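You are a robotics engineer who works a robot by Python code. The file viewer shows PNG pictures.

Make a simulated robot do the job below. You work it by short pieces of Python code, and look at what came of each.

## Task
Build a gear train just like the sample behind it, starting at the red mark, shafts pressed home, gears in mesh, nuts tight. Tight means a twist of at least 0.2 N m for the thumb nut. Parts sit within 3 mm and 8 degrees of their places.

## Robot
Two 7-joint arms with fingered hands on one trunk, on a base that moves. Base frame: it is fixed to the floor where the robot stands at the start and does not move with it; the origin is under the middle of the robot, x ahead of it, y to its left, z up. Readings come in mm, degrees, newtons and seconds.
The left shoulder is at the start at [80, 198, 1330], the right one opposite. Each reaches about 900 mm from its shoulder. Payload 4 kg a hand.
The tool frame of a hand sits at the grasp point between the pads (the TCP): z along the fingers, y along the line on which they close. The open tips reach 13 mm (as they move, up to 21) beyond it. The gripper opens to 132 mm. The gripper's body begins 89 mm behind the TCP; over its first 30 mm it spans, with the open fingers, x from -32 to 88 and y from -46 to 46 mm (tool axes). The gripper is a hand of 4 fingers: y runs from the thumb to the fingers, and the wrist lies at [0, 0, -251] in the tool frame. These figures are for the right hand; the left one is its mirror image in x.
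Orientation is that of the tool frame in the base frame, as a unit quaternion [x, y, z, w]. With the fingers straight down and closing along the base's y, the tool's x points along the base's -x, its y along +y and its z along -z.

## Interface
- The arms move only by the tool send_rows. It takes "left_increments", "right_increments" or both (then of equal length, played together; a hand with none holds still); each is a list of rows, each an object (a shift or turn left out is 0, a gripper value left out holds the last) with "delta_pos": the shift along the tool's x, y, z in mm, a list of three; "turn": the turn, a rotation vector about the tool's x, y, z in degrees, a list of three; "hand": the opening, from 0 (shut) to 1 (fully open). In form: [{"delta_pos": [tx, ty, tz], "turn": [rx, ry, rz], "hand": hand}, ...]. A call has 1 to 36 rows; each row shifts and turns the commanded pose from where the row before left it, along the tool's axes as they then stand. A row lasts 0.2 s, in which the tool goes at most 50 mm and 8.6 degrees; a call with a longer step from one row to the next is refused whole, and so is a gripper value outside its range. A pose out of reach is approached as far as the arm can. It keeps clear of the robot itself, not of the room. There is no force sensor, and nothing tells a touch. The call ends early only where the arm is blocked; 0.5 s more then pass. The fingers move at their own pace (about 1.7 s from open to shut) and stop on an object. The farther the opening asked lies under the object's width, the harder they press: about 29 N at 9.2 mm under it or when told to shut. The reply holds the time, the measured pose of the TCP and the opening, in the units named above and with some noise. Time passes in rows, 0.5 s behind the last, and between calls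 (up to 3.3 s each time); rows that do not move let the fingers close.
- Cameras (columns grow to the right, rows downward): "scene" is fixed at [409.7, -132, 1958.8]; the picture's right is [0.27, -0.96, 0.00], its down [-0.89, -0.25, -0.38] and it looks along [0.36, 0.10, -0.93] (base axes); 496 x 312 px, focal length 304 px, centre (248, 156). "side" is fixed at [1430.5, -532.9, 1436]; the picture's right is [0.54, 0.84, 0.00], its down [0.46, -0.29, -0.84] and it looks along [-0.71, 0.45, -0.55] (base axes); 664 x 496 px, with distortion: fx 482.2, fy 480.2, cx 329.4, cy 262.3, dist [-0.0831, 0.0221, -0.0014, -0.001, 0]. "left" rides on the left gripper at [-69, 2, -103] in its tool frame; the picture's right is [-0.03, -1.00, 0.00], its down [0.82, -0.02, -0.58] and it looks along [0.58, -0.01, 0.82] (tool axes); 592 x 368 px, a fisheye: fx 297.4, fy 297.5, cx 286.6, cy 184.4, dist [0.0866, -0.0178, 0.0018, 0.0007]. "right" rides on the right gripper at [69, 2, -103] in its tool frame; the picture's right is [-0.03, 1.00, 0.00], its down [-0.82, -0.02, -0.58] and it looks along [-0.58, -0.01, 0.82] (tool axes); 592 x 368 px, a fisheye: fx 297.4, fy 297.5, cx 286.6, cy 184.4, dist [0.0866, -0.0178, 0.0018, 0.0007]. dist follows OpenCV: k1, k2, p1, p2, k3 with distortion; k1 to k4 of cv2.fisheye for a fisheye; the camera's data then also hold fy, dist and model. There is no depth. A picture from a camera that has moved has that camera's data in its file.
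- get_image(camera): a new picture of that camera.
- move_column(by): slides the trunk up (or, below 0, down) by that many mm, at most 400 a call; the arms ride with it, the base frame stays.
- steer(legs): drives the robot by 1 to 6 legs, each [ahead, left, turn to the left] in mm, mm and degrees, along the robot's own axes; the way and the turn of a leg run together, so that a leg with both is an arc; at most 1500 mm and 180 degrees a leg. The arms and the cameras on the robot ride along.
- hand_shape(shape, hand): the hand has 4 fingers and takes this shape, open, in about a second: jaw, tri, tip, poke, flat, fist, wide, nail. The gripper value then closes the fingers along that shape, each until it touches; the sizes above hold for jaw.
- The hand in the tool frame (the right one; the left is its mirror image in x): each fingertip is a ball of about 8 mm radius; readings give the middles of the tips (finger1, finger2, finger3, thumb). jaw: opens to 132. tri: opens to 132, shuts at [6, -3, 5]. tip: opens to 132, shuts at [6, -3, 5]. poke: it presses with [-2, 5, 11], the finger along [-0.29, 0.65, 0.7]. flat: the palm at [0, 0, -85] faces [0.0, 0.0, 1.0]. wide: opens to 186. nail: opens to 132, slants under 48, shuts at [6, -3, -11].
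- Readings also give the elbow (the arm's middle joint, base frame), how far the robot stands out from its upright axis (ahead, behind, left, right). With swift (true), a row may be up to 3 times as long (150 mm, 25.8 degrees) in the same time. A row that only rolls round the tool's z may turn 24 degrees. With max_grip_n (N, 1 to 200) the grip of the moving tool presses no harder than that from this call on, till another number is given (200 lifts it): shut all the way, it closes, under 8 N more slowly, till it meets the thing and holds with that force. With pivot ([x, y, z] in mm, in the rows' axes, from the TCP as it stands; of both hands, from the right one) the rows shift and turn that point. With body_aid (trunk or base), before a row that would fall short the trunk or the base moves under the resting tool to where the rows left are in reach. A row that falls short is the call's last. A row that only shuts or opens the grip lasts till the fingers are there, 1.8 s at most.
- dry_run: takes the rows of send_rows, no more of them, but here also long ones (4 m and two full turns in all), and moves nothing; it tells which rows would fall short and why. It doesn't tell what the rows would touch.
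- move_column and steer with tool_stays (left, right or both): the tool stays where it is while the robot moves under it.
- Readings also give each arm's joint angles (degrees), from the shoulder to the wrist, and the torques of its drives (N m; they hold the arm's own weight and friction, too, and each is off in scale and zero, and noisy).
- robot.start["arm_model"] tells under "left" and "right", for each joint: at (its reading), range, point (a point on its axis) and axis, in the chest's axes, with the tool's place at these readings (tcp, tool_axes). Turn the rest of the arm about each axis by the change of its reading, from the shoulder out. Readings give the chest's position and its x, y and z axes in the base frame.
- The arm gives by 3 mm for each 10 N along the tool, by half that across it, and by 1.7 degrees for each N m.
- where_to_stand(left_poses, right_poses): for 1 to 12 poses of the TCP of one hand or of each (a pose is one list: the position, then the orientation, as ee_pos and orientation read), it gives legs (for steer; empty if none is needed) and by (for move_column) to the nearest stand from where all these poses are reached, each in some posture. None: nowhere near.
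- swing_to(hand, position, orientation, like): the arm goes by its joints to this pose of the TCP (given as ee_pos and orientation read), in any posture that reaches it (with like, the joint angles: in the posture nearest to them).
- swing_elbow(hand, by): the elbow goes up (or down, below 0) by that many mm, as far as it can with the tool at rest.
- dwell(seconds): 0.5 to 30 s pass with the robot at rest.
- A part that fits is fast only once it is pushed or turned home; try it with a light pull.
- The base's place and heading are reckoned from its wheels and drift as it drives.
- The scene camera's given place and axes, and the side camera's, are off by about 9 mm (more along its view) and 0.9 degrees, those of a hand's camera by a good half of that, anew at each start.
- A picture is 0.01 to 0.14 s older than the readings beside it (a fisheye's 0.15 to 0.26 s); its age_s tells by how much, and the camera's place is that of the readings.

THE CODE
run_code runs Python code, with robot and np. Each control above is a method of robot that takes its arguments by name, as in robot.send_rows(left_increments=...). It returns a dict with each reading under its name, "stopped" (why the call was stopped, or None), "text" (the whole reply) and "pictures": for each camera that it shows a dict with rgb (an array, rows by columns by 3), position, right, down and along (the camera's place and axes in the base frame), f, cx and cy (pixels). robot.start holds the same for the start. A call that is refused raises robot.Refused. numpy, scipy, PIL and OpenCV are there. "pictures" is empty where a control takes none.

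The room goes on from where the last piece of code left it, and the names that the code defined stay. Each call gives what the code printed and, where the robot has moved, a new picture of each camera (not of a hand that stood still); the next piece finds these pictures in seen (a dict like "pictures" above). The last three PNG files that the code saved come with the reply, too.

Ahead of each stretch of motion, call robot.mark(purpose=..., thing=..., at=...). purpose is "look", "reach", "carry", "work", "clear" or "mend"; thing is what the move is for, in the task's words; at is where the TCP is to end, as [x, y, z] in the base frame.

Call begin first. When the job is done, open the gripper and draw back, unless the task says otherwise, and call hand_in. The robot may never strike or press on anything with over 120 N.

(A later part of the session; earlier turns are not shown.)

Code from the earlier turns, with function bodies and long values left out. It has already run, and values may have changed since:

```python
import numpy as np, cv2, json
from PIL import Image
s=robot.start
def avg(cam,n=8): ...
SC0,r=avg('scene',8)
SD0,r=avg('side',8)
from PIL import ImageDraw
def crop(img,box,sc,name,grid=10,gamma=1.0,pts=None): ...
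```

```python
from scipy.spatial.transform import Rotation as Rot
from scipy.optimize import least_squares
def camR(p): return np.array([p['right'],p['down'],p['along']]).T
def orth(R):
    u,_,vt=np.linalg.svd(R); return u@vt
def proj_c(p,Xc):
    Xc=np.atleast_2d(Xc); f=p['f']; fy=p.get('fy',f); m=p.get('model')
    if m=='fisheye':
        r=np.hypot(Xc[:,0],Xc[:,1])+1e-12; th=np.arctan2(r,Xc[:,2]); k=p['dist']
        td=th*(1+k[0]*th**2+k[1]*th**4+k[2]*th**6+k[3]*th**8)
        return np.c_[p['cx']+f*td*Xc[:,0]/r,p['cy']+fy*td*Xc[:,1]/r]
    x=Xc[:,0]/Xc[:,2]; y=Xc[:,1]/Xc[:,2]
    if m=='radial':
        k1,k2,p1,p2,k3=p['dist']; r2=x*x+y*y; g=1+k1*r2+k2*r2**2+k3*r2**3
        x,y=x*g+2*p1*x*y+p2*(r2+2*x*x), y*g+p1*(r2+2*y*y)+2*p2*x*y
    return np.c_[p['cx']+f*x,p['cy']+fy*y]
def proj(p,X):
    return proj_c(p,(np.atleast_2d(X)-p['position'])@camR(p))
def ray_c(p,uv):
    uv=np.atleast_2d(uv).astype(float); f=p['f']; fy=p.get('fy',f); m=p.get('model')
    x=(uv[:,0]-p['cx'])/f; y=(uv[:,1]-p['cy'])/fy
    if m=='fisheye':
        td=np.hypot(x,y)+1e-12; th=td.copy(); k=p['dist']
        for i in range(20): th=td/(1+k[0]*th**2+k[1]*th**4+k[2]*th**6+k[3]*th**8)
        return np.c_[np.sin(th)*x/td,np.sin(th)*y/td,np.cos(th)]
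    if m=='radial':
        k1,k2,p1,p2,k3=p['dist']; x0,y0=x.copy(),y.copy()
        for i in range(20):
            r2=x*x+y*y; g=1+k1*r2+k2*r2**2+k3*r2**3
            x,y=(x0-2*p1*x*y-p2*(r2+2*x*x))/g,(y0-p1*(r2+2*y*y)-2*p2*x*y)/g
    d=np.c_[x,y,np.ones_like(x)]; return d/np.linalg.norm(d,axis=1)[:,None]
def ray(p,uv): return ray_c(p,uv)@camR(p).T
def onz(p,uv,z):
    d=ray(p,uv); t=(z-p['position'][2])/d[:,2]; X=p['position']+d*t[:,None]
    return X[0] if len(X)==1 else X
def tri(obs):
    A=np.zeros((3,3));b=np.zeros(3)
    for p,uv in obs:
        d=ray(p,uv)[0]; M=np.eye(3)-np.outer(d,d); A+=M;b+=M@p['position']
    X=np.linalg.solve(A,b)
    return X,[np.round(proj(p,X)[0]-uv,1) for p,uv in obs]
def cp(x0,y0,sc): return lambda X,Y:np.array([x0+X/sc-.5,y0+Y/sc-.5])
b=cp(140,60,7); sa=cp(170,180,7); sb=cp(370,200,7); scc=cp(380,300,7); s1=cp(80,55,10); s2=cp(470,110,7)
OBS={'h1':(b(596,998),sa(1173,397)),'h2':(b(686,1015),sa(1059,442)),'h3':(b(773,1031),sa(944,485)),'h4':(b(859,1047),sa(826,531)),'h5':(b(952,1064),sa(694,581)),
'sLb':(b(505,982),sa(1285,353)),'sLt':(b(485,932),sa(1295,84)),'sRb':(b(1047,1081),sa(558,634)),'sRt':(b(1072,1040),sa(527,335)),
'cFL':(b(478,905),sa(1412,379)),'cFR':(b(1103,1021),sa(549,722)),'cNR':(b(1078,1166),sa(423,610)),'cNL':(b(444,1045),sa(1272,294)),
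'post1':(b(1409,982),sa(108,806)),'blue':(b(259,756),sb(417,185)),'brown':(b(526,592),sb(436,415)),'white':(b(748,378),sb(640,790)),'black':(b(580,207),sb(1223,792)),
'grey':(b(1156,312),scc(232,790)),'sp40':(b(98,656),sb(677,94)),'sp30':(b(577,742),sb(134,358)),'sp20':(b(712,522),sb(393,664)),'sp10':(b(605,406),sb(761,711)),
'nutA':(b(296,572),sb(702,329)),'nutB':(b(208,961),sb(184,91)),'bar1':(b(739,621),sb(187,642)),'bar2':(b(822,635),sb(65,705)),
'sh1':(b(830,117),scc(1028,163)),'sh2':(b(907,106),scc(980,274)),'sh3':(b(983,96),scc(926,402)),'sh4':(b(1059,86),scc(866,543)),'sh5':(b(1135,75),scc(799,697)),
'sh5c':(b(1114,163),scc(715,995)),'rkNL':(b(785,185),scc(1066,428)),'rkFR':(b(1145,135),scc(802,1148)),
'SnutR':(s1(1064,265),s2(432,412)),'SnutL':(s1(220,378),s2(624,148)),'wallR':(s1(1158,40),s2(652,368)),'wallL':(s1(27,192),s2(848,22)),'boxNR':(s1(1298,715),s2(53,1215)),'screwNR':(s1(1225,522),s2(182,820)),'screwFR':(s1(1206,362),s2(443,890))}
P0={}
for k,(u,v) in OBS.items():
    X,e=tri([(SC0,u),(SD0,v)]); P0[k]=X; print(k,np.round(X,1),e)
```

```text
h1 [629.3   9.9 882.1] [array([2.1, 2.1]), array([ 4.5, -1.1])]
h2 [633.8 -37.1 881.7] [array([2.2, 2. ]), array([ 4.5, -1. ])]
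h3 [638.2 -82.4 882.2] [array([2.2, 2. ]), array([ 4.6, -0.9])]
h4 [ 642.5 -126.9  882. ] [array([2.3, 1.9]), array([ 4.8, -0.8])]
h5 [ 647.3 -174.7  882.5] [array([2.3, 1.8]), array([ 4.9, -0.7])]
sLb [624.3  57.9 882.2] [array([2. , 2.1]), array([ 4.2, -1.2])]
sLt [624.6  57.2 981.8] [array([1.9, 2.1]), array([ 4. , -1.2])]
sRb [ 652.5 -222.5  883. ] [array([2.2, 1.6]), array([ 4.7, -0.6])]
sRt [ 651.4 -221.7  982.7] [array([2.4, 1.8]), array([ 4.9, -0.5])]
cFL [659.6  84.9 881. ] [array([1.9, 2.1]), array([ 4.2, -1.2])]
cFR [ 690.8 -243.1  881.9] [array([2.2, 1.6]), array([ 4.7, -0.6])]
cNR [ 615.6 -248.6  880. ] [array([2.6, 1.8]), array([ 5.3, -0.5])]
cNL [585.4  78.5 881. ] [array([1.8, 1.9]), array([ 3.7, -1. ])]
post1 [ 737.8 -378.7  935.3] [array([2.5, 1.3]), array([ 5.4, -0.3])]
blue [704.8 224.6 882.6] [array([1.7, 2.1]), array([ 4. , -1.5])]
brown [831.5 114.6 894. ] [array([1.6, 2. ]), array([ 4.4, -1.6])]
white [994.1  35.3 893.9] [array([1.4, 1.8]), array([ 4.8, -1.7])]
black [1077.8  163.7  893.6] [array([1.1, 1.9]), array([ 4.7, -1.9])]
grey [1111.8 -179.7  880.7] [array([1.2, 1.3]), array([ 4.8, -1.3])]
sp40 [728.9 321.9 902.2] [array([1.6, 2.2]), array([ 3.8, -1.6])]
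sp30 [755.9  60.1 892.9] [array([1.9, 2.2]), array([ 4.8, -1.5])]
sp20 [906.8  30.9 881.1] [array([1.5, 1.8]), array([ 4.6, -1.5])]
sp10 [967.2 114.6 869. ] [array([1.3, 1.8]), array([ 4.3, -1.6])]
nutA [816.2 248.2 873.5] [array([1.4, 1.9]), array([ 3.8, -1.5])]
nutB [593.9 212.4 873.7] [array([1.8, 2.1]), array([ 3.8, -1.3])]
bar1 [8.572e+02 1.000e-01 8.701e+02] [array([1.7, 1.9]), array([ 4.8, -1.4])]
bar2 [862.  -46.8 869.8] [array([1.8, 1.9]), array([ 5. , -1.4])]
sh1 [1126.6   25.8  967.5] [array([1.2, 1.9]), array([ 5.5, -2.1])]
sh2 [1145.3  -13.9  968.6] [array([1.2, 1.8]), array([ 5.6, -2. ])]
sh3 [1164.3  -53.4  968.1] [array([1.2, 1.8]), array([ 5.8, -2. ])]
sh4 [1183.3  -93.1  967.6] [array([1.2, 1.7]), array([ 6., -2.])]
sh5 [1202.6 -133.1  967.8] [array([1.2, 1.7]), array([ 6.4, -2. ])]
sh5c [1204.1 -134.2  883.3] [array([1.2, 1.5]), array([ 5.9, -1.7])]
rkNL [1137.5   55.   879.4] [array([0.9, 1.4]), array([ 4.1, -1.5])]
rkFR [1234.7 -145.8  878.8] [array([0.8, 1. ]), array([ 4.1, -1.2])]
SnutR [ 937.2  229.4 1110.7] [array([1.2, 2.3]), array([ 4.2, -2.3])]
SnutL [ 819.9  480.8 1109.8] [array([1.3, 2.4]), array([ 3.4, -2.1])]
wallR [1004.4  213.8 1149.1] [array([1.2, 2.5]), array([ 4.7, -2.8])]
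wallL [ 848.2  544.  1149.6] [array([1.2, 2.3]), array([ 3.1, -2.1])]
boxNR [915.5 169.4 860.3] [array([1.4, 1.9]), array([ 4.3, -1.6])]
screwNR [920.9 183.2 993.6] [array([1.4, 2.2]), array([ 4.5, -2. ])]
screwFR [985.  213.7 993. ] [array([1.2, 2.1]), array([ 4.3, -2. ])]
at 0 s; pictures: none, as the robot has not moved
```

```python
ZT=860
for nm,uv in dict(NR=(353,225),FR=(309,67.5),Nl=(0,283),Fl=(8,108)).items(): print(nm,onz(SC0,uv,ZT).round())
for nm,uv in dict(NR=(145,331),NL=(423,137),FL=(627,178),F=(549,480),R=(420,478)).items(): print(nm,onz(SD0,uv,ZT).round())
print('post2',onz(SD0,sb(1375,268),935), onz(SD0,sb(1317,465),860),'sp10b',onz(SD0,sb(1264,597),869),'sp10',onz(SD0,sb(761,711),869))
# ortho maps
def ortho(p,z,x0,x1,y0,y1,res,img=None):
    xs=np.arange(x1,x0,-res); ys=np.arange(y1,y0,-res)
    X,Y=np.meshgrid(xs,ys,indexing='ij')
    uv=proj(p,np.c_[X.ravel(),Y.ravel(),np.full(X.size,z)]).astype(np.float32)
    src=p.get('f32',p['rgb']) if img is None else img
    return cv2.remap(src.astype(np.float32),uv[:,0].reshape(X.shape),uv[:,1].reshape(X.shape),cv2.INTER_CUBIC)
o=ortho(SC0,ZT,-100,1500,-800,900,1.5)
im=Image.fromarray(np.clip(o,0,255).astype(np.uint8)); d=ImageDraw.Draw(im)
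for x in range(-100,1500,100): d.text((0,(1500-x)/1.5-5),str(x),fill='yellow'); d.line([(30,(1500-x)/1.5),(1200,(1500-x)/1.5)],fill=(90,90,0))
for y in range(-800,900,100): d.text(((900-y)/1.5,0),str(y),fill='yellow'); d.line([((900-y)/1.5,10),((900-y)/1.5,1200)],fill=(90,90,0))
im.save('a.png')
crop(SD0['f32'],(0,0,380,496),3,'b.png',gamma=.7,grid=50)
crop(s['pictures']['left']['rgb'],(0,0,592,368),2,'c.png',gamma=.7,grid=50)
```

```text
NR [ 685. -444.  860.]
FR [1320. -154.  860.]
Nl [172. 661. 860.]
Fl [ 772. 1013.  860.]
NR [ 698. -463.  860.]
NL [148. 695. 860.]
FL [775. 992. 860.]
F [1285.  -97.  860.]
R [1187. -237.  860.]
post2 [968.90610155 353.49732695 935.        ] [966.49543317 359.32727299 860.        ] sp10b [1009.14901301  270.34446349  869.        ] sp10 [966.05946467 103.67648126 869.        ]
at 0 s; pictures: a.png, b.png, c.png
```

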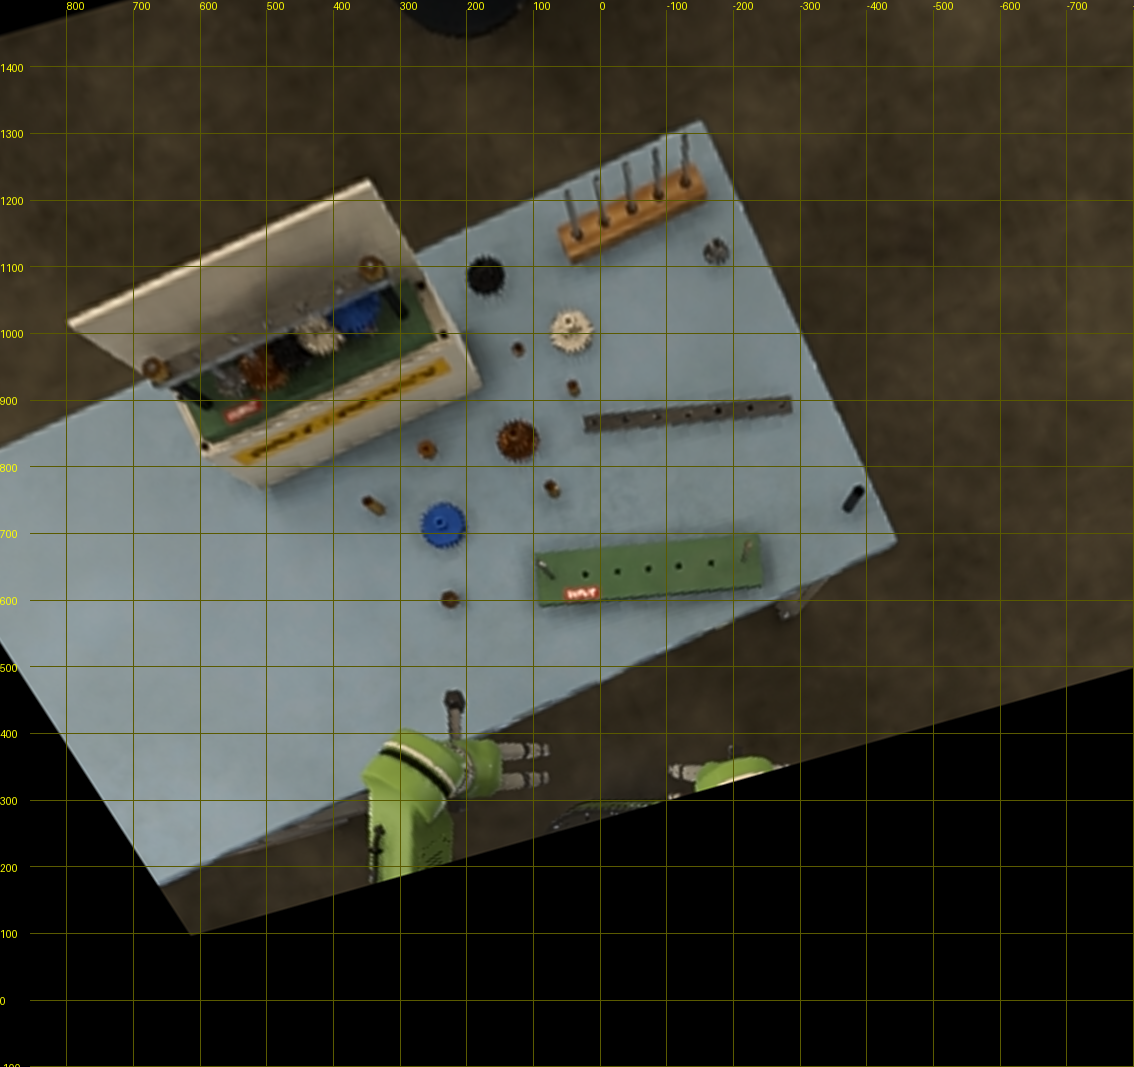

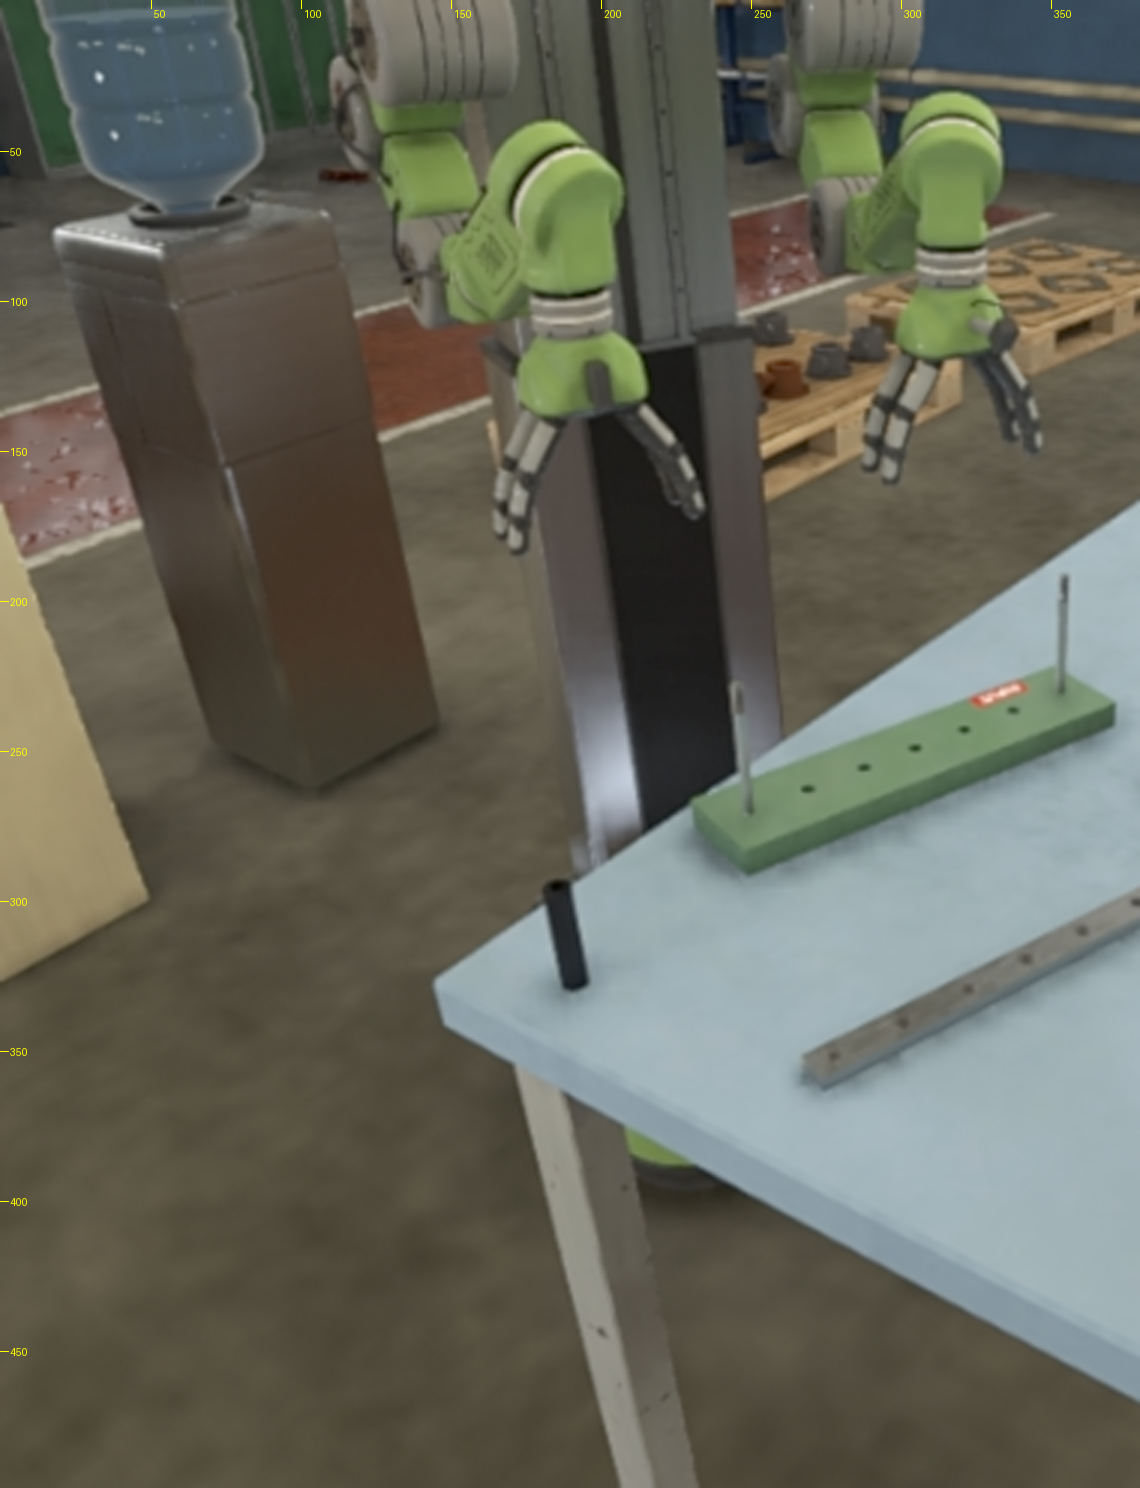

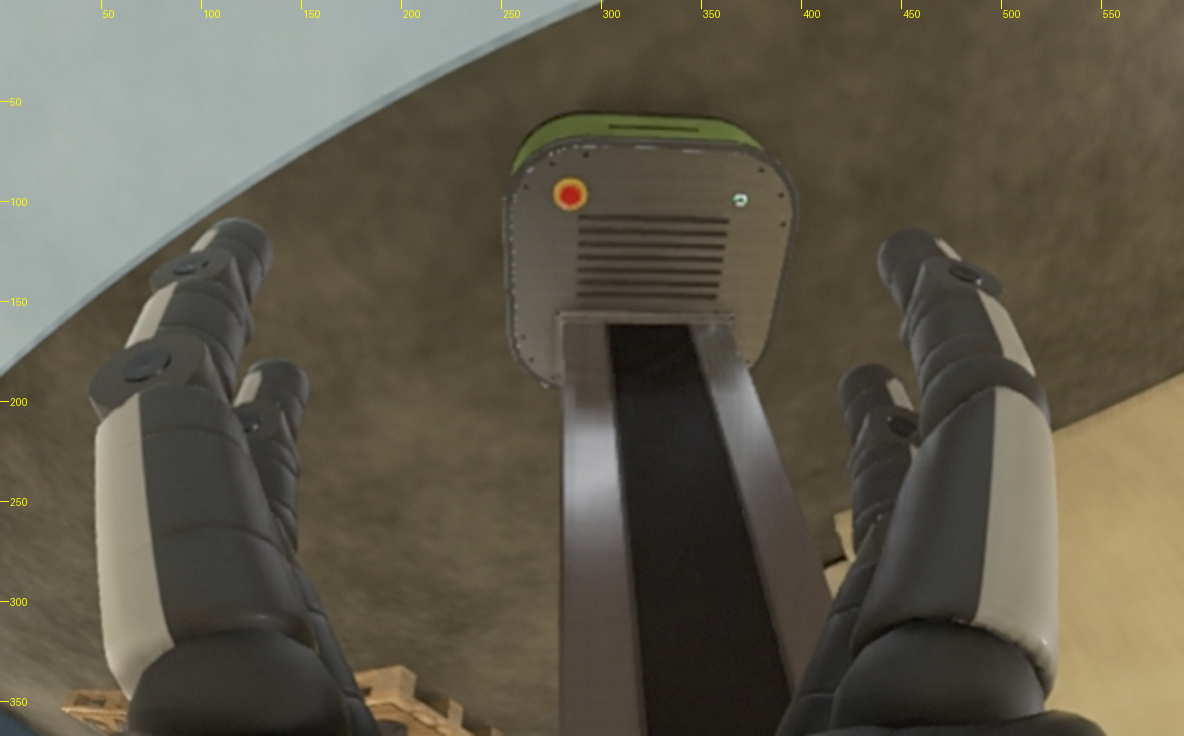

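```python
AM=s['arm_model']
def fk(side,q):
    m=AM[side]; T=np.eye(4); pts=[]
    for i in range(7):
        a=np.array(m['axis'][i]); a/=np.linalg.norm(a); p=np.array(m['point'][i])
        pts.append(T[:3,:3]@p+T[:3,3])
        R=Rot.from_rotvec(a*np.radians(q[i]-m['at'][i])).as_matrix()
        M=np.eye(4); M[:3,:3]=R; M[:3,3]=p-R@p; T=T@M
    return T[:3,:3]@np.array(m['tcp'])+T[:3,3], T[:3,:3]@orth(np.array(m['tool_axes']).T), np.array(pts)
def ik(side,p,R,q0=None):
    m=AM[side]; rg=np.array(m['range']); q0=np.array(m['at'] if q0 is None else q0); q0=np.clip(q0,rg[:,0]+.5,rg[:,1]-.5)
    def f(q):
        pp,RR,_=fk(side,q); return np.r_[pp-p,200*Rot.from_matrix(RR@R.T).as_rotvec(),0.003*(q-q0)]
    r=least_squares(f,q0,bounds=(rg[:,0],rg[:,1]),max_nfev=60)
    return r.x,np.linalg.norm(r.fun[:6])
RD=np.array([[-1,0,0],[0,1,0],[0,0,-1.]])
print('rows: tcp z rel chest; cols: radial distance')
rs=[100,150,200,250,300,400,500,550,580,600,620,640,660]; print(rs)
for dz in [-150,-200,-250,-300,-350,-400,-450,-500,-550]:
    print(dz,[int(ik('right',np.array([79+r,-197.4,dz]),RD)[1]) for r in rs])
PSI=np.radians(25.3); U=np.array([np.cos(PSI),np.sin(PSI),0]); V=np.array([-np.sin(PSI),np.cos(PSI),0])
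def uv_(X): return np.array([X@U,X@V,X[2]]).round()
for k,X in P0.items(): print(k,uv_(X),end='; ')
L=s['pictures']['left']; Rr=s['pictures']['right']
for z in (200,250,300): print('\nbase',z,[onz(L,p,z).round() for p in [(320,72),(252,120),(398,105),(280,161),(366,160),(265,190)]])
print('legs',[uv_(onz(Rr,p,0)) for p in [(240,122),(302,224),(518,13),(530,137),(548,127)]], uv_(onz(SC0,(301,243),0)))
o=ortho(SC0,0,-500,2500,-2000,1500,3)
im=Image.fromarray(np.clip(255*(np.clip(o,0,255)/255)**.6,0,255).astype(np.uint8)); d=ImageDraw.Draw(im)
for x in range(-500,2500,250): d.text((0,(2500-x)/3-5),str(x),fill='yellow'); d.line([(30,(2500-x)/3),(1200,(2500-x)/3)],fill=(90,90,0))
for y in range(-2000,1500,250): d.text(((1500-y)/3,0),str(y),fill='yellow'); d.line([((1500-y)/3,10),((1500-y)/3,1200)],fill=(90,90,0))
im.save('a.png')
crop(Rr['rgb'],(0,0,592,368),2,'c.png',gamma=.7,grid=50)
```

```text
rows: tcp z rel chest; cols: radial distance
[100, 150, 200, 250, 300, 400, 500, 550, 580, 600, 620, 640, 660]
-150 [156, 132, 121, 105, 103, 90, 13, 0, 0, 0, 0, 0, 12]
-200 [123, 102, 95, 79, 77, 63, 0, 0, 0, 0, 0, 0, 9]
-250 [88, 72, 68, 51, 50, 34, 0, 0, 0, 0, 0, 0, 8]
-300 [51, 44, 39, 21, 23, 3, 0, 0, 0, 0, 0, 0, 9]
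-350 [14, 16, 9, 0, 0, 0, 0, 0, 0, 0, 0, 0, 12]
-400 [0, 0, 0, 0, 0, 0, 0, 0, 0, 0, 0, 6, 18]
-450 [0, 0, 0, 0, 0, 0, 0, 0, 0, 0, 2, 14, 27]
-500 [0, 0, 0, 0, 0, 0, 0, 0, 0, 1, 13, 26, 38]
-550 [0, 0, 0, 0, 0, 0, 0, 0, 3, 15, 27, 40, 52]
h1 [ 573. -260.  882.]; h2 [ 557. -304.  882.]; h3 [ 542. -347.  882.]; h4 [ 527. -389.  882.]; h5 [ 511. -435.  882.]; sLb [ 589. -214.  882.]; sLt [ 589. -215.  982.]; sRb [ 495. -480.  883.]; sRt [ 494. -479.  983.]; cFL [ 633. -205.  881.]; cFR [ 521. -515.  882.]; cNR [ 450. -488.  880.]; cNL [ 563. -179.  881.]; post1 [ 505. -658.  935.]; blue [733. -98. 883.]; brown [ 801. -252.  894.]; white [ 914. -393.  894.]; black [1044. -313.  894.]; grey [ 928. -638.  881.]; sp40 [797. -21. 902.]; sp30 [ 709. -269.  893.]; sp20 [ 833. -360.  881.]; sp10 [ 923. -310.  869.]; nutA [ 844. -124.  873.]; nutB [628. -62. 874.]; bar1 [ 775. -366.  870.]; bar2 [ 759. -411.  870.]; sh1 [1030. -458.  968.]; sh2 [1030. -502.  969.]; sh3 [1030. -546.  968.]; sh4 [1030. -590.  968.]; sh5 [1030. -634.  968.]; sh5c [1031. -636.  883.]; rkNL [1052. -436.  879.]; rkFR [1054. -659.  879.]; SnutR [ 945. -193. 1111.]; SnutL [ 947.   84. 1110.]; wallR [ 999. -236. 1149.]; wallL [ 999.  129. 1150.]; boxNR [ 900. -238.  860.]; screwNR [ 911. -228.  994.]; screwFR [ 982. -228.  993.]; 
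base 200 [array([218.,  29., 200.]), array([ 56., 236., 200.]), array([ 127., -233.,  200.]), array([-96., 144., 200.]), array([ -83., -159.,  200.]), array([-223.,  198.,  200.])]

base 250 [array([230.,  35., 250.]), array([ 77., 230., 250.]), array([ 144., -213.,  250.]), array([-66., 143., 250.]), array([ -54., -143.,  250.]), array([-186.,  195.,  250.])]

base 300 [array([242.,  40., 300.]), array([ 99., 224., 300.]), array([ 162., -192.,  300.]), array([-37., 143., 300.]), array([ -25., -126.,  300.]), array([-149.,  191.,  300.])]
legs [array([ 497., -661.,    0.]), array([1103., -674.,    0.]), array([529., 538.,   0.]), array([1133.,  545.,    0.]), array([1121.,  661.,    0.])] [ 466. -655.    0.]
at 0 s; pictures: a.png, c.png
```

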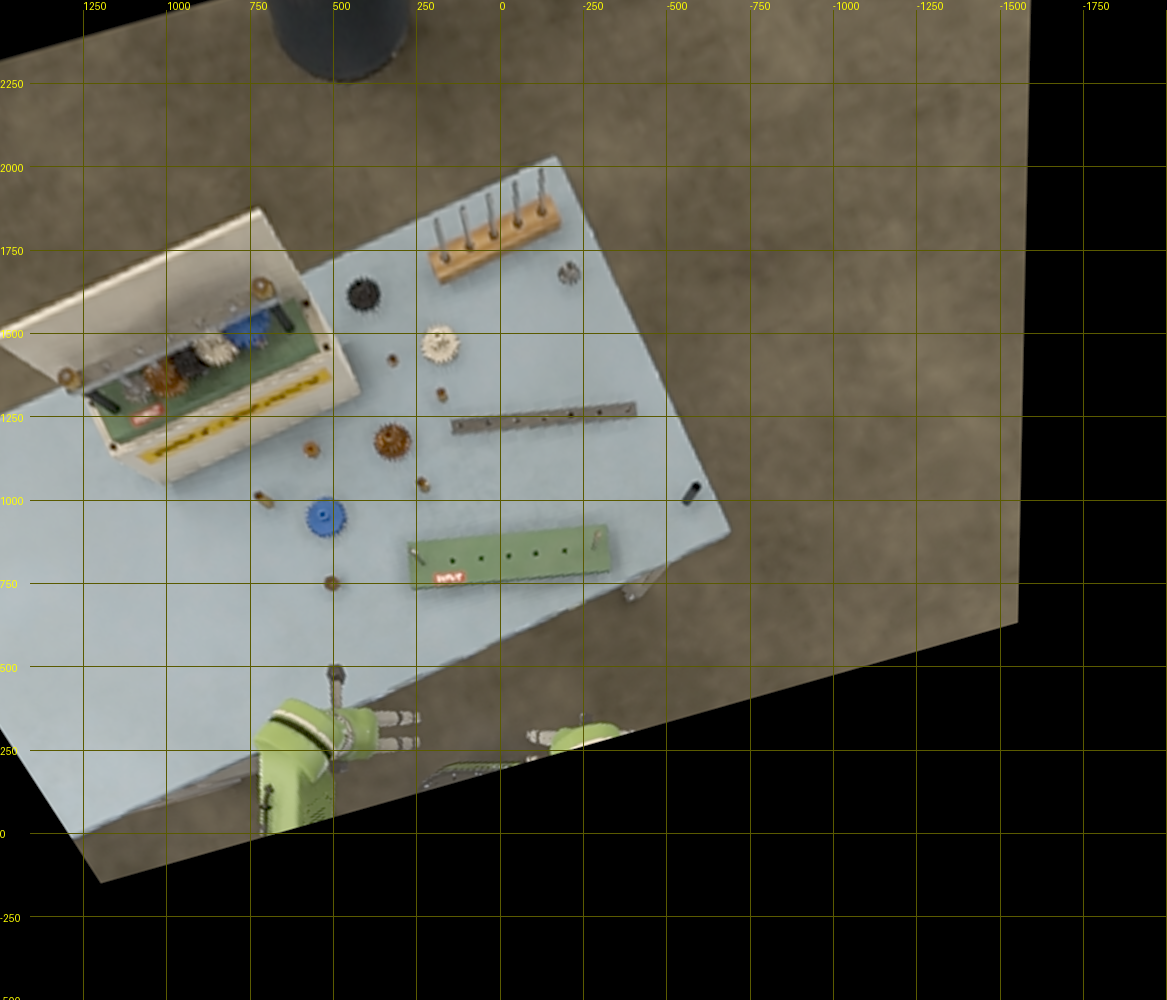

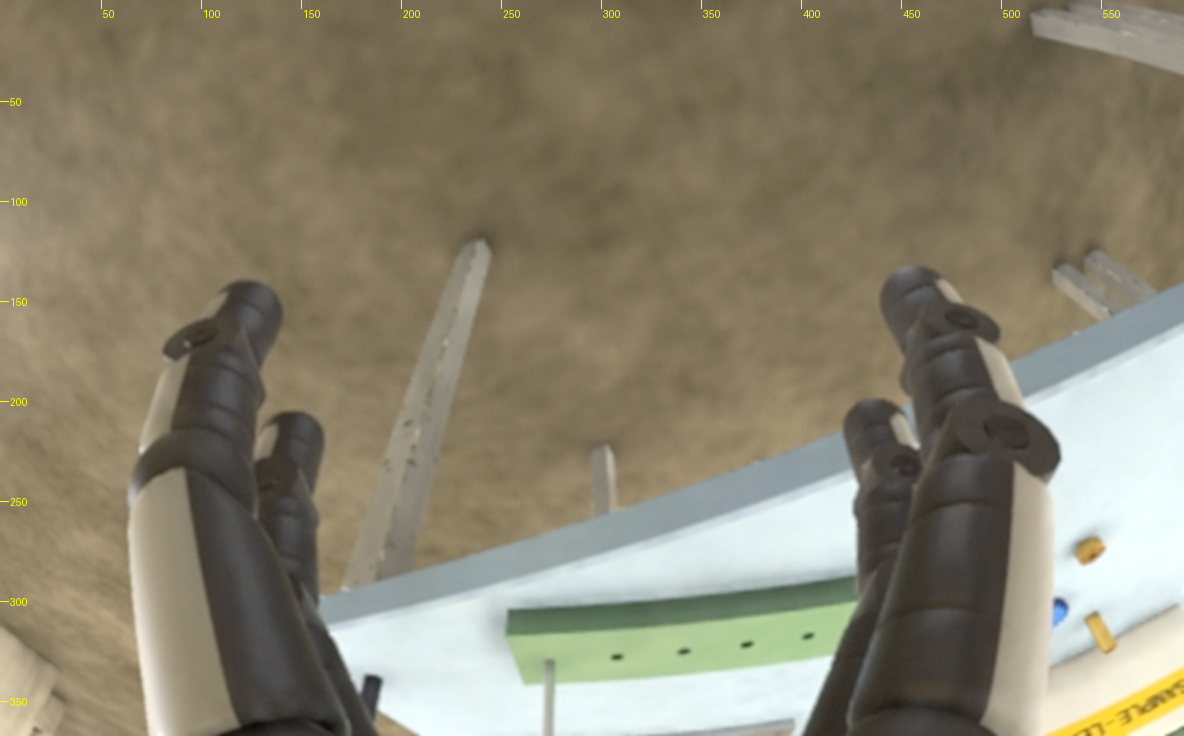

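```python
def W(u,v,z): return u*U+v*V+np.array([0,0,z])
def Rz(a): return Rot.from_euler('z',a,degrees=True).as_matrix()
def quat(R): return Rot.from_matrix(R).as_quat()
RT=Rz(25.3)@RD
def pose(p,R): return [float(x) for x in np.r_[p,quat(R)]]
print(robot.where_to_stand(right_poses=[pose(W(1030,-458,955),RT),pose(W(1030,-634,955),RT),pose(W(573,-260,955),RT),pose(W(511,-435,955),RT),pose(W(511,-435,1000),RT)]))
robot.mark(purpose='reach',thing='first shaft',at=[float(x) for x in W(1030,-458,955)])
r=robot.hand_shape(shape='tri',hand='right')
print(r['text'])
```

```text
{'stopped': None, 'text': 'legs: None\nby: None', 'legs': None, 'by': None, 'pictures': {}}
t: 0.9
left_ee_pos: [364.7, 131.5, 986.8]
left_orientation: [-0.001, 1.0, 0.0, -0.001]
left_width: 131.9
left_shape: jaw
left_fingertips: [[-17.1, 73.5, 5.5], [18.8, 74.2, 4.6], [18.6, -73.7, 5.1], [-17.7, -74.8, 5.1]]
left_joint angles: [-13.2, -52.9, 95.0, 75.6, 107.1, 162.6, -149.8]
left_joint torques: [1.11, 4.28, 11.51, 6.54, -0.28, -0.21, 0.04]
left_elbow: [86.7, 195.8, 1127.0]
right_ee_pos: [337.4, -190.4, 986.7]
right_orientation: [0.0, 1.0, 0.0, -0.001]
right_width: 131.9
right_shape: tri
right_fingertips: [[19.1, 74.4, 4.2], [-17.7, 74.1, 5.2], [-17.5, -74.3, 4.9], [17.9, -74.1, 4.8]]
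right_joint angles: [-1.4, -63.0, 94.9, 85.4, 108.3, 161.2, 19.7]
right_joint torques: [0.5, 2.35, 11.05, 5.95, -0.05, 0.05, 0.0]
right_elbow: [51.1, -200.1, 1130.3]
trunk travel left (down, up): [-739.0, 101.0]
robot x, y, heading: [4.1, -1.7, -0.1]
stands out: [460.0, 275.0, 293.0, 275.0]
chest position: [1.0, 0.3, 1328.8]
chest axes: [[1.0, 0.0, -0.0007], [0.0, 1.0, 0.0001], [0.0007, -0.0001, 1.0]]
at 1 s; pictures: scene, side
```

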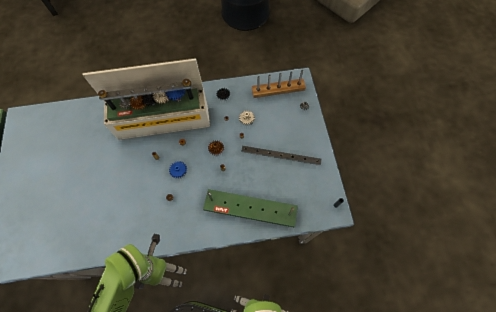

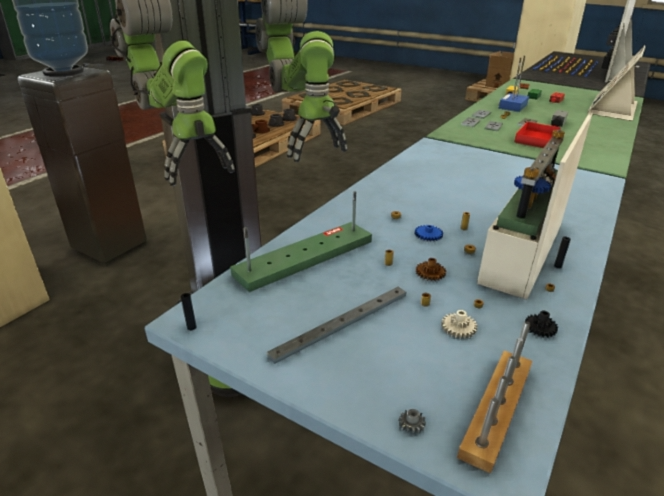

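```python
LAST={}
def upd(r):
    global LAST
    if 'right_ee_pos' in r: LAST=r
    return r
upd(r)
def ee(side,r=None):
    r=LAST if r is None else r
    return np.array(r[side+'_ee_pos'],float),Rot.from_quat(r[side+'_orientation']).as_matrix()
g=robot.get_image(camera='right'); print(g.keys(), {k:v for k,v in g['pictures']['right'].items() if k!='rgb'})
SHOTS=[]; STAND=0
def shot(cam,n=5):
    ps=[robot.get_image(camera=cam)['pictures'][cam] for i in range(n)]
    p=dict(ps[-1]); p['f32']=np.mean([q['rgb'].astype(np.float32) for q in ps],0); p['rgb']=np.clip(p['f32']+.5,0,255).astype(np.uint8)
    p['pos_all']=np.array([q['position'] for q in ps])
    p['position']=p['pos_all'].mean(0)
    R=orth(np.mean([camR(q) for q in ps],0)); p['right'],p['down'],p['along']=R.T
    p['cam']=cam; p['stand']=STAND; p['id']=len(SHOTS); p['read']={k:v for k,v in LAST.items() if k not in('pictures','text')}
    SHOTS.append(p); return p
R0=shot('right'); L0=shot('left'); print(R0['pos_all'])
def leg_to(u,v,hd):
    x,y,h=LAST['robot x, y, heading']; t=W(u,v,0); dth=(hd-h+180)%360-180
    d=Rz(-(h+dth/2))@(t-np.array([x,y,0])); k=np.sinc(np.radians(dth)/2/np.pi)
    return [float(d[0]/k),float(d[1]/k),float(dth)]
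def show(side=None):
    r=LAST; x,y,h=r['robot x, y, heading']
    print('t',r['t'],'stop',r['stopped'],'base',uv_(np.array([x,y,0]))[:2],h,'chest z',r['chest position'][2])
    for sd in (['left','right'] if side is None else [side]):
        p,R=ee(sd); print(sd,p,'uv',np.round([p@U,p@V],1),'z-axis',R[:,2].round(3),'yaw',round(float(np.degrees(np.arctan2(-R[1,0],-R[0,0]))),1),'w',r[sd+'_width'],'q',r[sd+'_joint angles'],'\n   tips',r[sd+'_fingertips'])
upd(robot.move_column(by=60)); show()
lg=leg_to(200,-310,25.3); print(lg)
upd(robot.steer(legs=[lg])); STAND=1; show(); print(LAST['text'])
```

```text
dict_keys(['stopped', 'text', 'taken', 'pictures']) {'position': array([ 268.3, -189. , 1091.3]), 'right': array([2.620e-02, 9.997e-01, 6.000e-04]), 'down': array([ 0.8163, -0.0216,  0.5772]), 'along': array([ 0.577 , -0.0146, -0.8166]), 'f': 297.4, 'cx': 286.6, 'cy': 184.4, 'fy': 297.5, 'dist': array([ 0.0866, -0.0178,  0.0018,  0.0007]), 'model': 'fisheye', 'age_s': 0.164}
[[ 268.3 -189.  1091.3]
 [ 268.3 -189.  1091.3]
 [ 268.3 -189.  1091.3]
 [ 268.3 -189.  1091.3]
 [ 268.3 -189.  1091.3]]
t 2.2 stop None base [ 3. -3.] -0.1 chest z 1386.8
left [ 365.8  131.2 1046.8] uv [386.8 -37.7] z-axis [-0.002 -0.    -1.   ] yaw 0.1 w 131.9 q [-13.1, -53.4, 96.0, 75.1, 107.1, 162.6, -149.8] 
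   tips [[-17.1, 73.5, 5.5], [18.8, 74.2, 4.6], [18.6, -73.7, 5.1], [-17.7, -74.8, 5.1]]
right [ 336.9 -190.6 1047. ] uv [ 223.1 -316.3] z-axis [-0.002  0.    -1.   ] yaw -0.0 w 131.9 q [-1.6, -63.5, 95.8, 85.1, 108.2, 161.3, 19.8] 
   tips [[19.1, 74.4, 4.2], [-17.7, 74.1, 5.2], [-17.5, -74.3, 4.9], [17.9, -74.1, 4.8]]
[261.76706944777914, -258.0005072085581, 25.400000000000006]
t 5.1 stop None base [ 200. -310.] 25.8 chest z 1387.6
left [ 587.6   79.8 1048.2] uv [ 565.3 -179. ] z-axis [-0.002 -0.    -1.   ] yaw 25.7 w 131.9 q [-13.1, -53.4, 96.1, 75.0, 107.1, 162.6, -149.9] 
   tips [[-17.1, 73.5, 5.5], [18.8, 74.2, 4.6], [18.6, -73.7, 5.1], [-17.7, -74.8, 5.1]]
right [ 702.6 -222.3 1047. ] uv [ 540.2 -501.2] z-axis [-0.002  0.002 -1.   ] yaw 25.8 w 131.9 q [-1.4, -63.4, 95.9, 84.9, 108.2, 161.3, 19.6] 
   tips [[19.1, 74.4, 4.2], [-17.7, 74.1, 5.2], [-17.5, -74.3, 4.9], [17.9, -74.1, 4.8]]
t: 5.1
left_ee_pos: [587.6, 79.8, 1048.2]
left_orientation: [-0.222, 0.975, 0.0, -0.001]
left_width: 131.9
left_shape: jaw
left_fingertips: [[-17.1, 73.5, 5.5], [18.8, 74.2, 4.6], [18.6, -73.7, 5.1], [-17.7, -74.8, 5.1]]
left_joint angles: [-13.1, -53.4, 96.1, 75.0, 107.1, 162.6, -149.9]
left_joint torques: [1.23, 4.12, 12.07, 6.16, -0.36, -0.16, 0.02]
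left_elbow: [305.4, 18.9, 1189.3]
right_ee_pos: [702.6, -222.3, 1047.0]
right_orientation: [-0.223, 0.975, 0.001, -0.001]
right_width: 131.9
right_shape: tri
right_fingertips: [[19.1, 74.4, 4.2], [-17.7, 74.1, 5.2], [-17.5, -74.3, 4.9], [17.9, -74.1, 4.8]]
right_joint angles: [-1.4, -63.4, 95.9, 84.9, 108.2, 161.3, 19.6]
right_joint torques: [0.56, 2.13, 11.18, 6.06, -0.04, 0.13, -0.06]
right_elbow: [442.9, -352.1, 1188.8]
trunk travel left (down, up): [-797.0, 43.0]
robot x, y, heading: [313.2, -194.9, 25.8]
stands out: [462.0, 275.0, 292.0, 275.0]
chest position: [316.2, -196.8, 1387.6]
chest axes: [[0.9008, 0.4342, -0.0019], [-0.4342, 0.9008, 0.0009], [0.0021, 0.0, 1.0]]
at 5 s; pictures: scene, right, left, side
```

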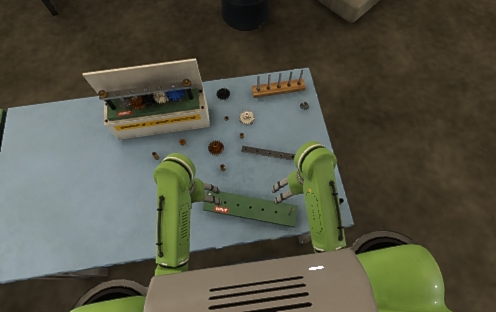

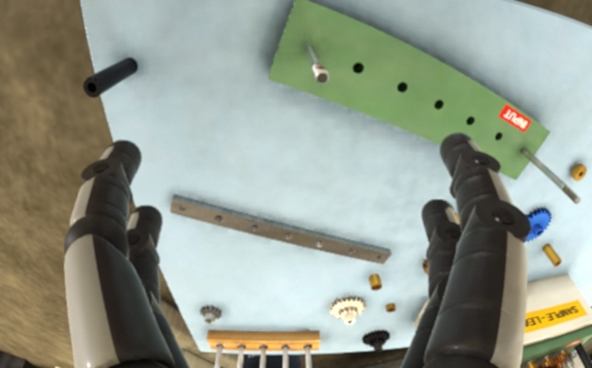

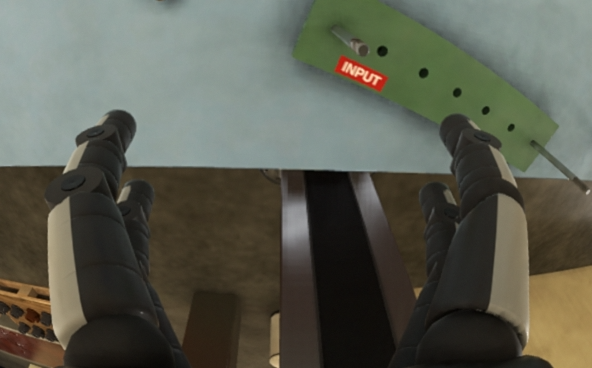

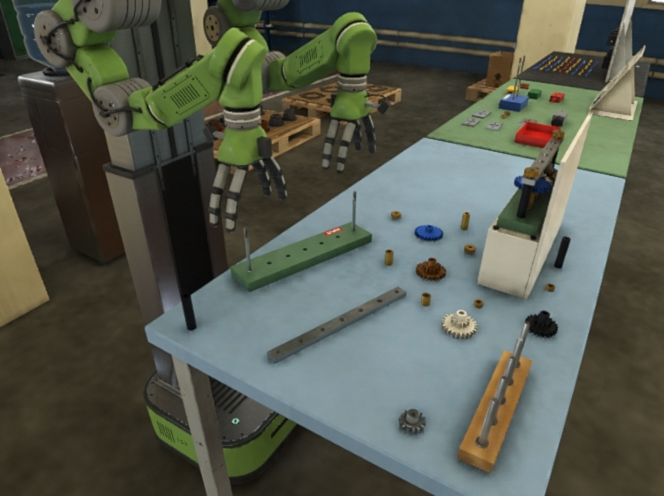

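```python
R1=shot('right'); L1=shot('left'); SD1=shot('side'); SC1=shot('scene')
crop(R1['f32'],(60,0,592,220),3,'a.png',grid=20)
crop(R1['f32'],(150,180,592,368),3,'b.png',grid=20,gamma=.8)
crop(L1['f32'],(280,0,592,210),5,'c.png',grid=20,gamma=.7)
```

```text
at 5 s; pictures: a.png, b.png, c.png
```

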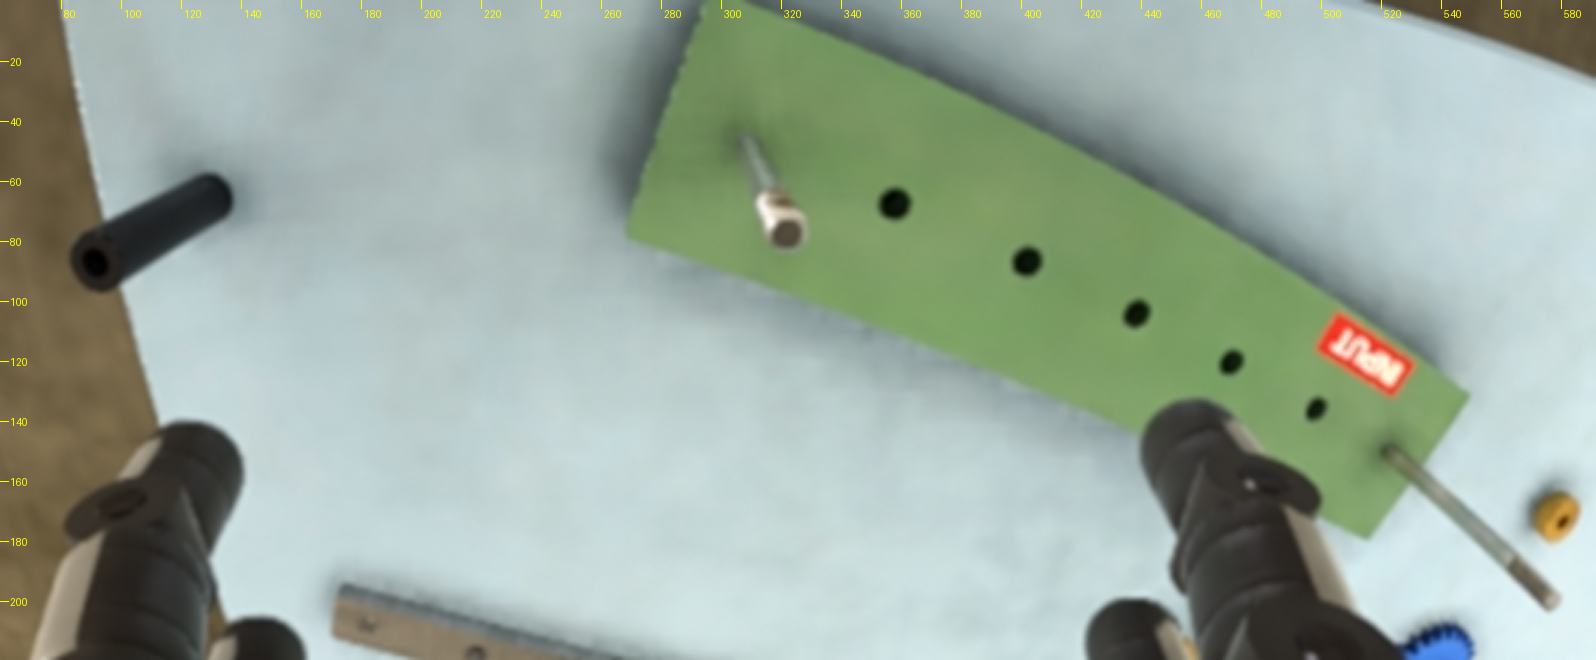

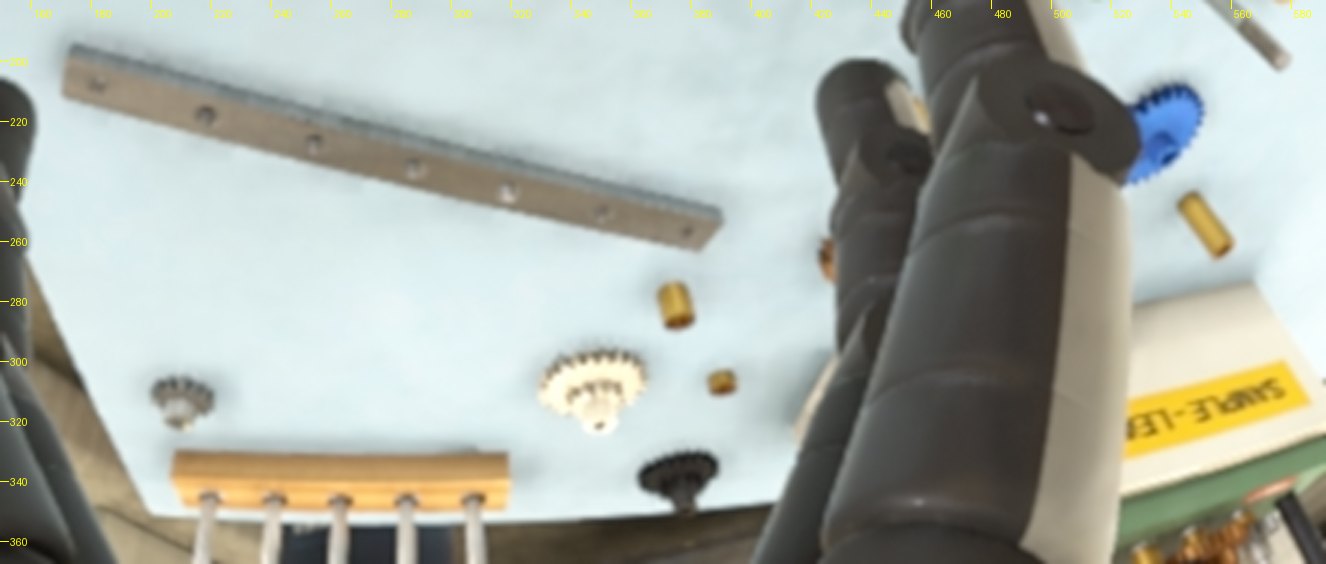

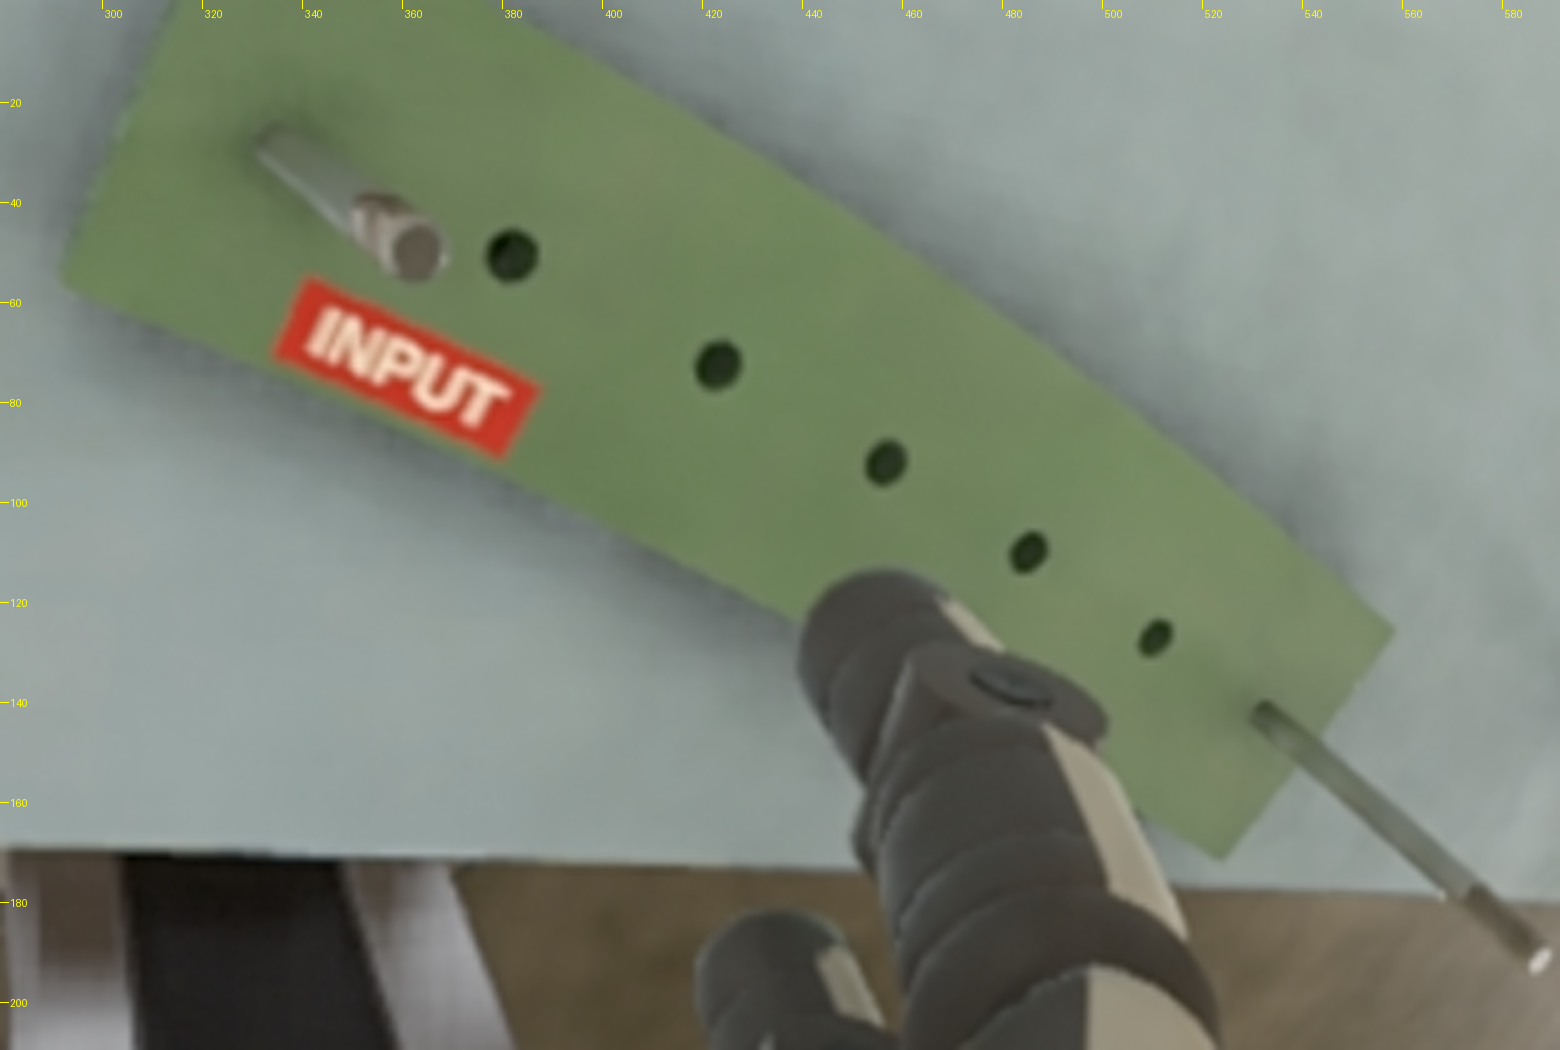

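```python
from scipy.ndimage import map_coordinates, gaussian_filter
from scipy.sparse import lil_matrix
SC0.update(cam='scene',stand=0,id=len(SHOTS)); SHOTS.append(SC0); SD0.update(cam='side',stand=0,id=len(SHOTS)); SHOTS.append(SD0)
# nominal camera in tool
def cam_in_tool(p):
    rd=p['read']; pp,R=ee(p['cam'],rd); return R.T@(p['position']-pp), R.T@camR(p)
for p in (R0,R1,L0,L1): print(cam_in_tool(p)[0].round(2),cam_in_tool(p)[1].round(4).ravel())
def blob(p,uv,rad,ch=1):
    img=p['f32'][:,:,ch]; u,v=uv
    for it in range(4):
        ys,xs=np.mgrid[int(v-rad*2-2):int(v+rad*2+3),int(u-rad*2-2):int(u+rad*2+3)]
        ys=np.clip(ys,0,img.shape[0]-1); xs=np.clip(xs,0,img.shape[1]-1)
        a=img[ys,xs]; d=np.hypot(xs-u,ys-v); bg=np.median(a[(d>rad*1.45)&(d<rad*2)]); fg=a[d<rad].min()
        w=np.clip(((bg-a)/(bg-fg)-.15)/.55,0,1)*(d<rad*1.45)
        u,v=(w*xs).sum()/w.sum(),(w*ys).sum()/w.sum()
    return np.array([u,v])
O=[]  # (shot id, name, uv, sigma)
def add(p,name,uv,sig=.4):
    global O
    O=[o for o in O if not(o[0]==p['id'] and o[1]==name)]; O.append((p['id'],name,np.array(uv,float),sig))
for k,(u,v) in OBS.items():
    if k in('h1','h2','h3','h4','h5'): add(SC0,k,blob(SC0,u,1.8),.15); add(SD0,k,blob(SD0,v,2.4),.15)
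    else: add(SC0,k,u,.5); add(SD0,k,v,.5)
a=cp(60,0,3); b2=cp(150,180,3); c=cp(280,0,5)
for k,q in dict(h5=(894,203),h4=(1027,261),h3=(1136,313),h2=(1231,361),h1=(1316,408)).items(): add(R1,k,blob(R1,a(*q),5.5),.15)
for k,q in dict(h1=(512,255),h2=(718,365),h3=(886,462),h4=(1029,552),h5=(1156,638)).items(): add(L1,k,blob(L1,c(*q),5.5),.15)
for k,q in dict(h5=(308,328),h4=(342,325.5),h3=(373,322),h2=(404,317.5)).items(): add(R0,k,blob(R0,q,3),.2)
for k,q in dict(sRt=(786,233),sLt=(1552,602),cFR=(625,237),cFL=(1368,541),cNL=(1471,395),post1=(95,262),nutB=(1563,522)).items(): add(R1,k,a(*q),.5)
for k,q in dict(bar1=(687,232),bar2=(602,213),sp20=(679,323),white=(599,427),blue=(1166,156),sp40=(1223,250),sh5c=(210,497)).items(): add(R1,k,b2(*q),.7)
for k,q in dict(sLt=(417,253),sRt=(1540,961),cNL=(57,283),cFR=(1396,630),cNR=(1222,861)).items(): add(L1,k,c(*q),.5)
crop(R1['f32'],(80,120,200,240),8,'a.png',grid=10); crop(R1['f32'],(400,120,520,240),8,'b.png',grid=10)
crop(SD0['f32'],(150,90,370,200),7,'c.png',gamma=.7)
```

```text
[  69.31    1.4  -104.46] [-2.610e-02 -8.152e-01 -5.786e-01  9.997e-01 -2.170e-02 -1.460e-02
 -6.000e-04 -5.788e-01  8.154e-01]
[  68.64    0.77 -102.7 ] [-0.0262 -0.816  -0.5775  0.9997 -0.0202 -0.0167  0.002  -0.5778  0.8162]
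[ -69.4     1.16 -102.84] [-2.170e-02  8.168e-01  5.766e-01 -9.998e-01 -1.800e-02 -1.220e-02
  4.000e-04 -5.767e-01  8.170e-01]
[ -68.96    2.22 -101.33] [-2.750e-02  8.160e-01  5.774e-01 -9.996e-01 -2.230e-02 -1.620e-02
 -3.000e-04 -5.776e-01  8.163e-01]
at 5 s; pictures: a.png, b.png, c.png
```

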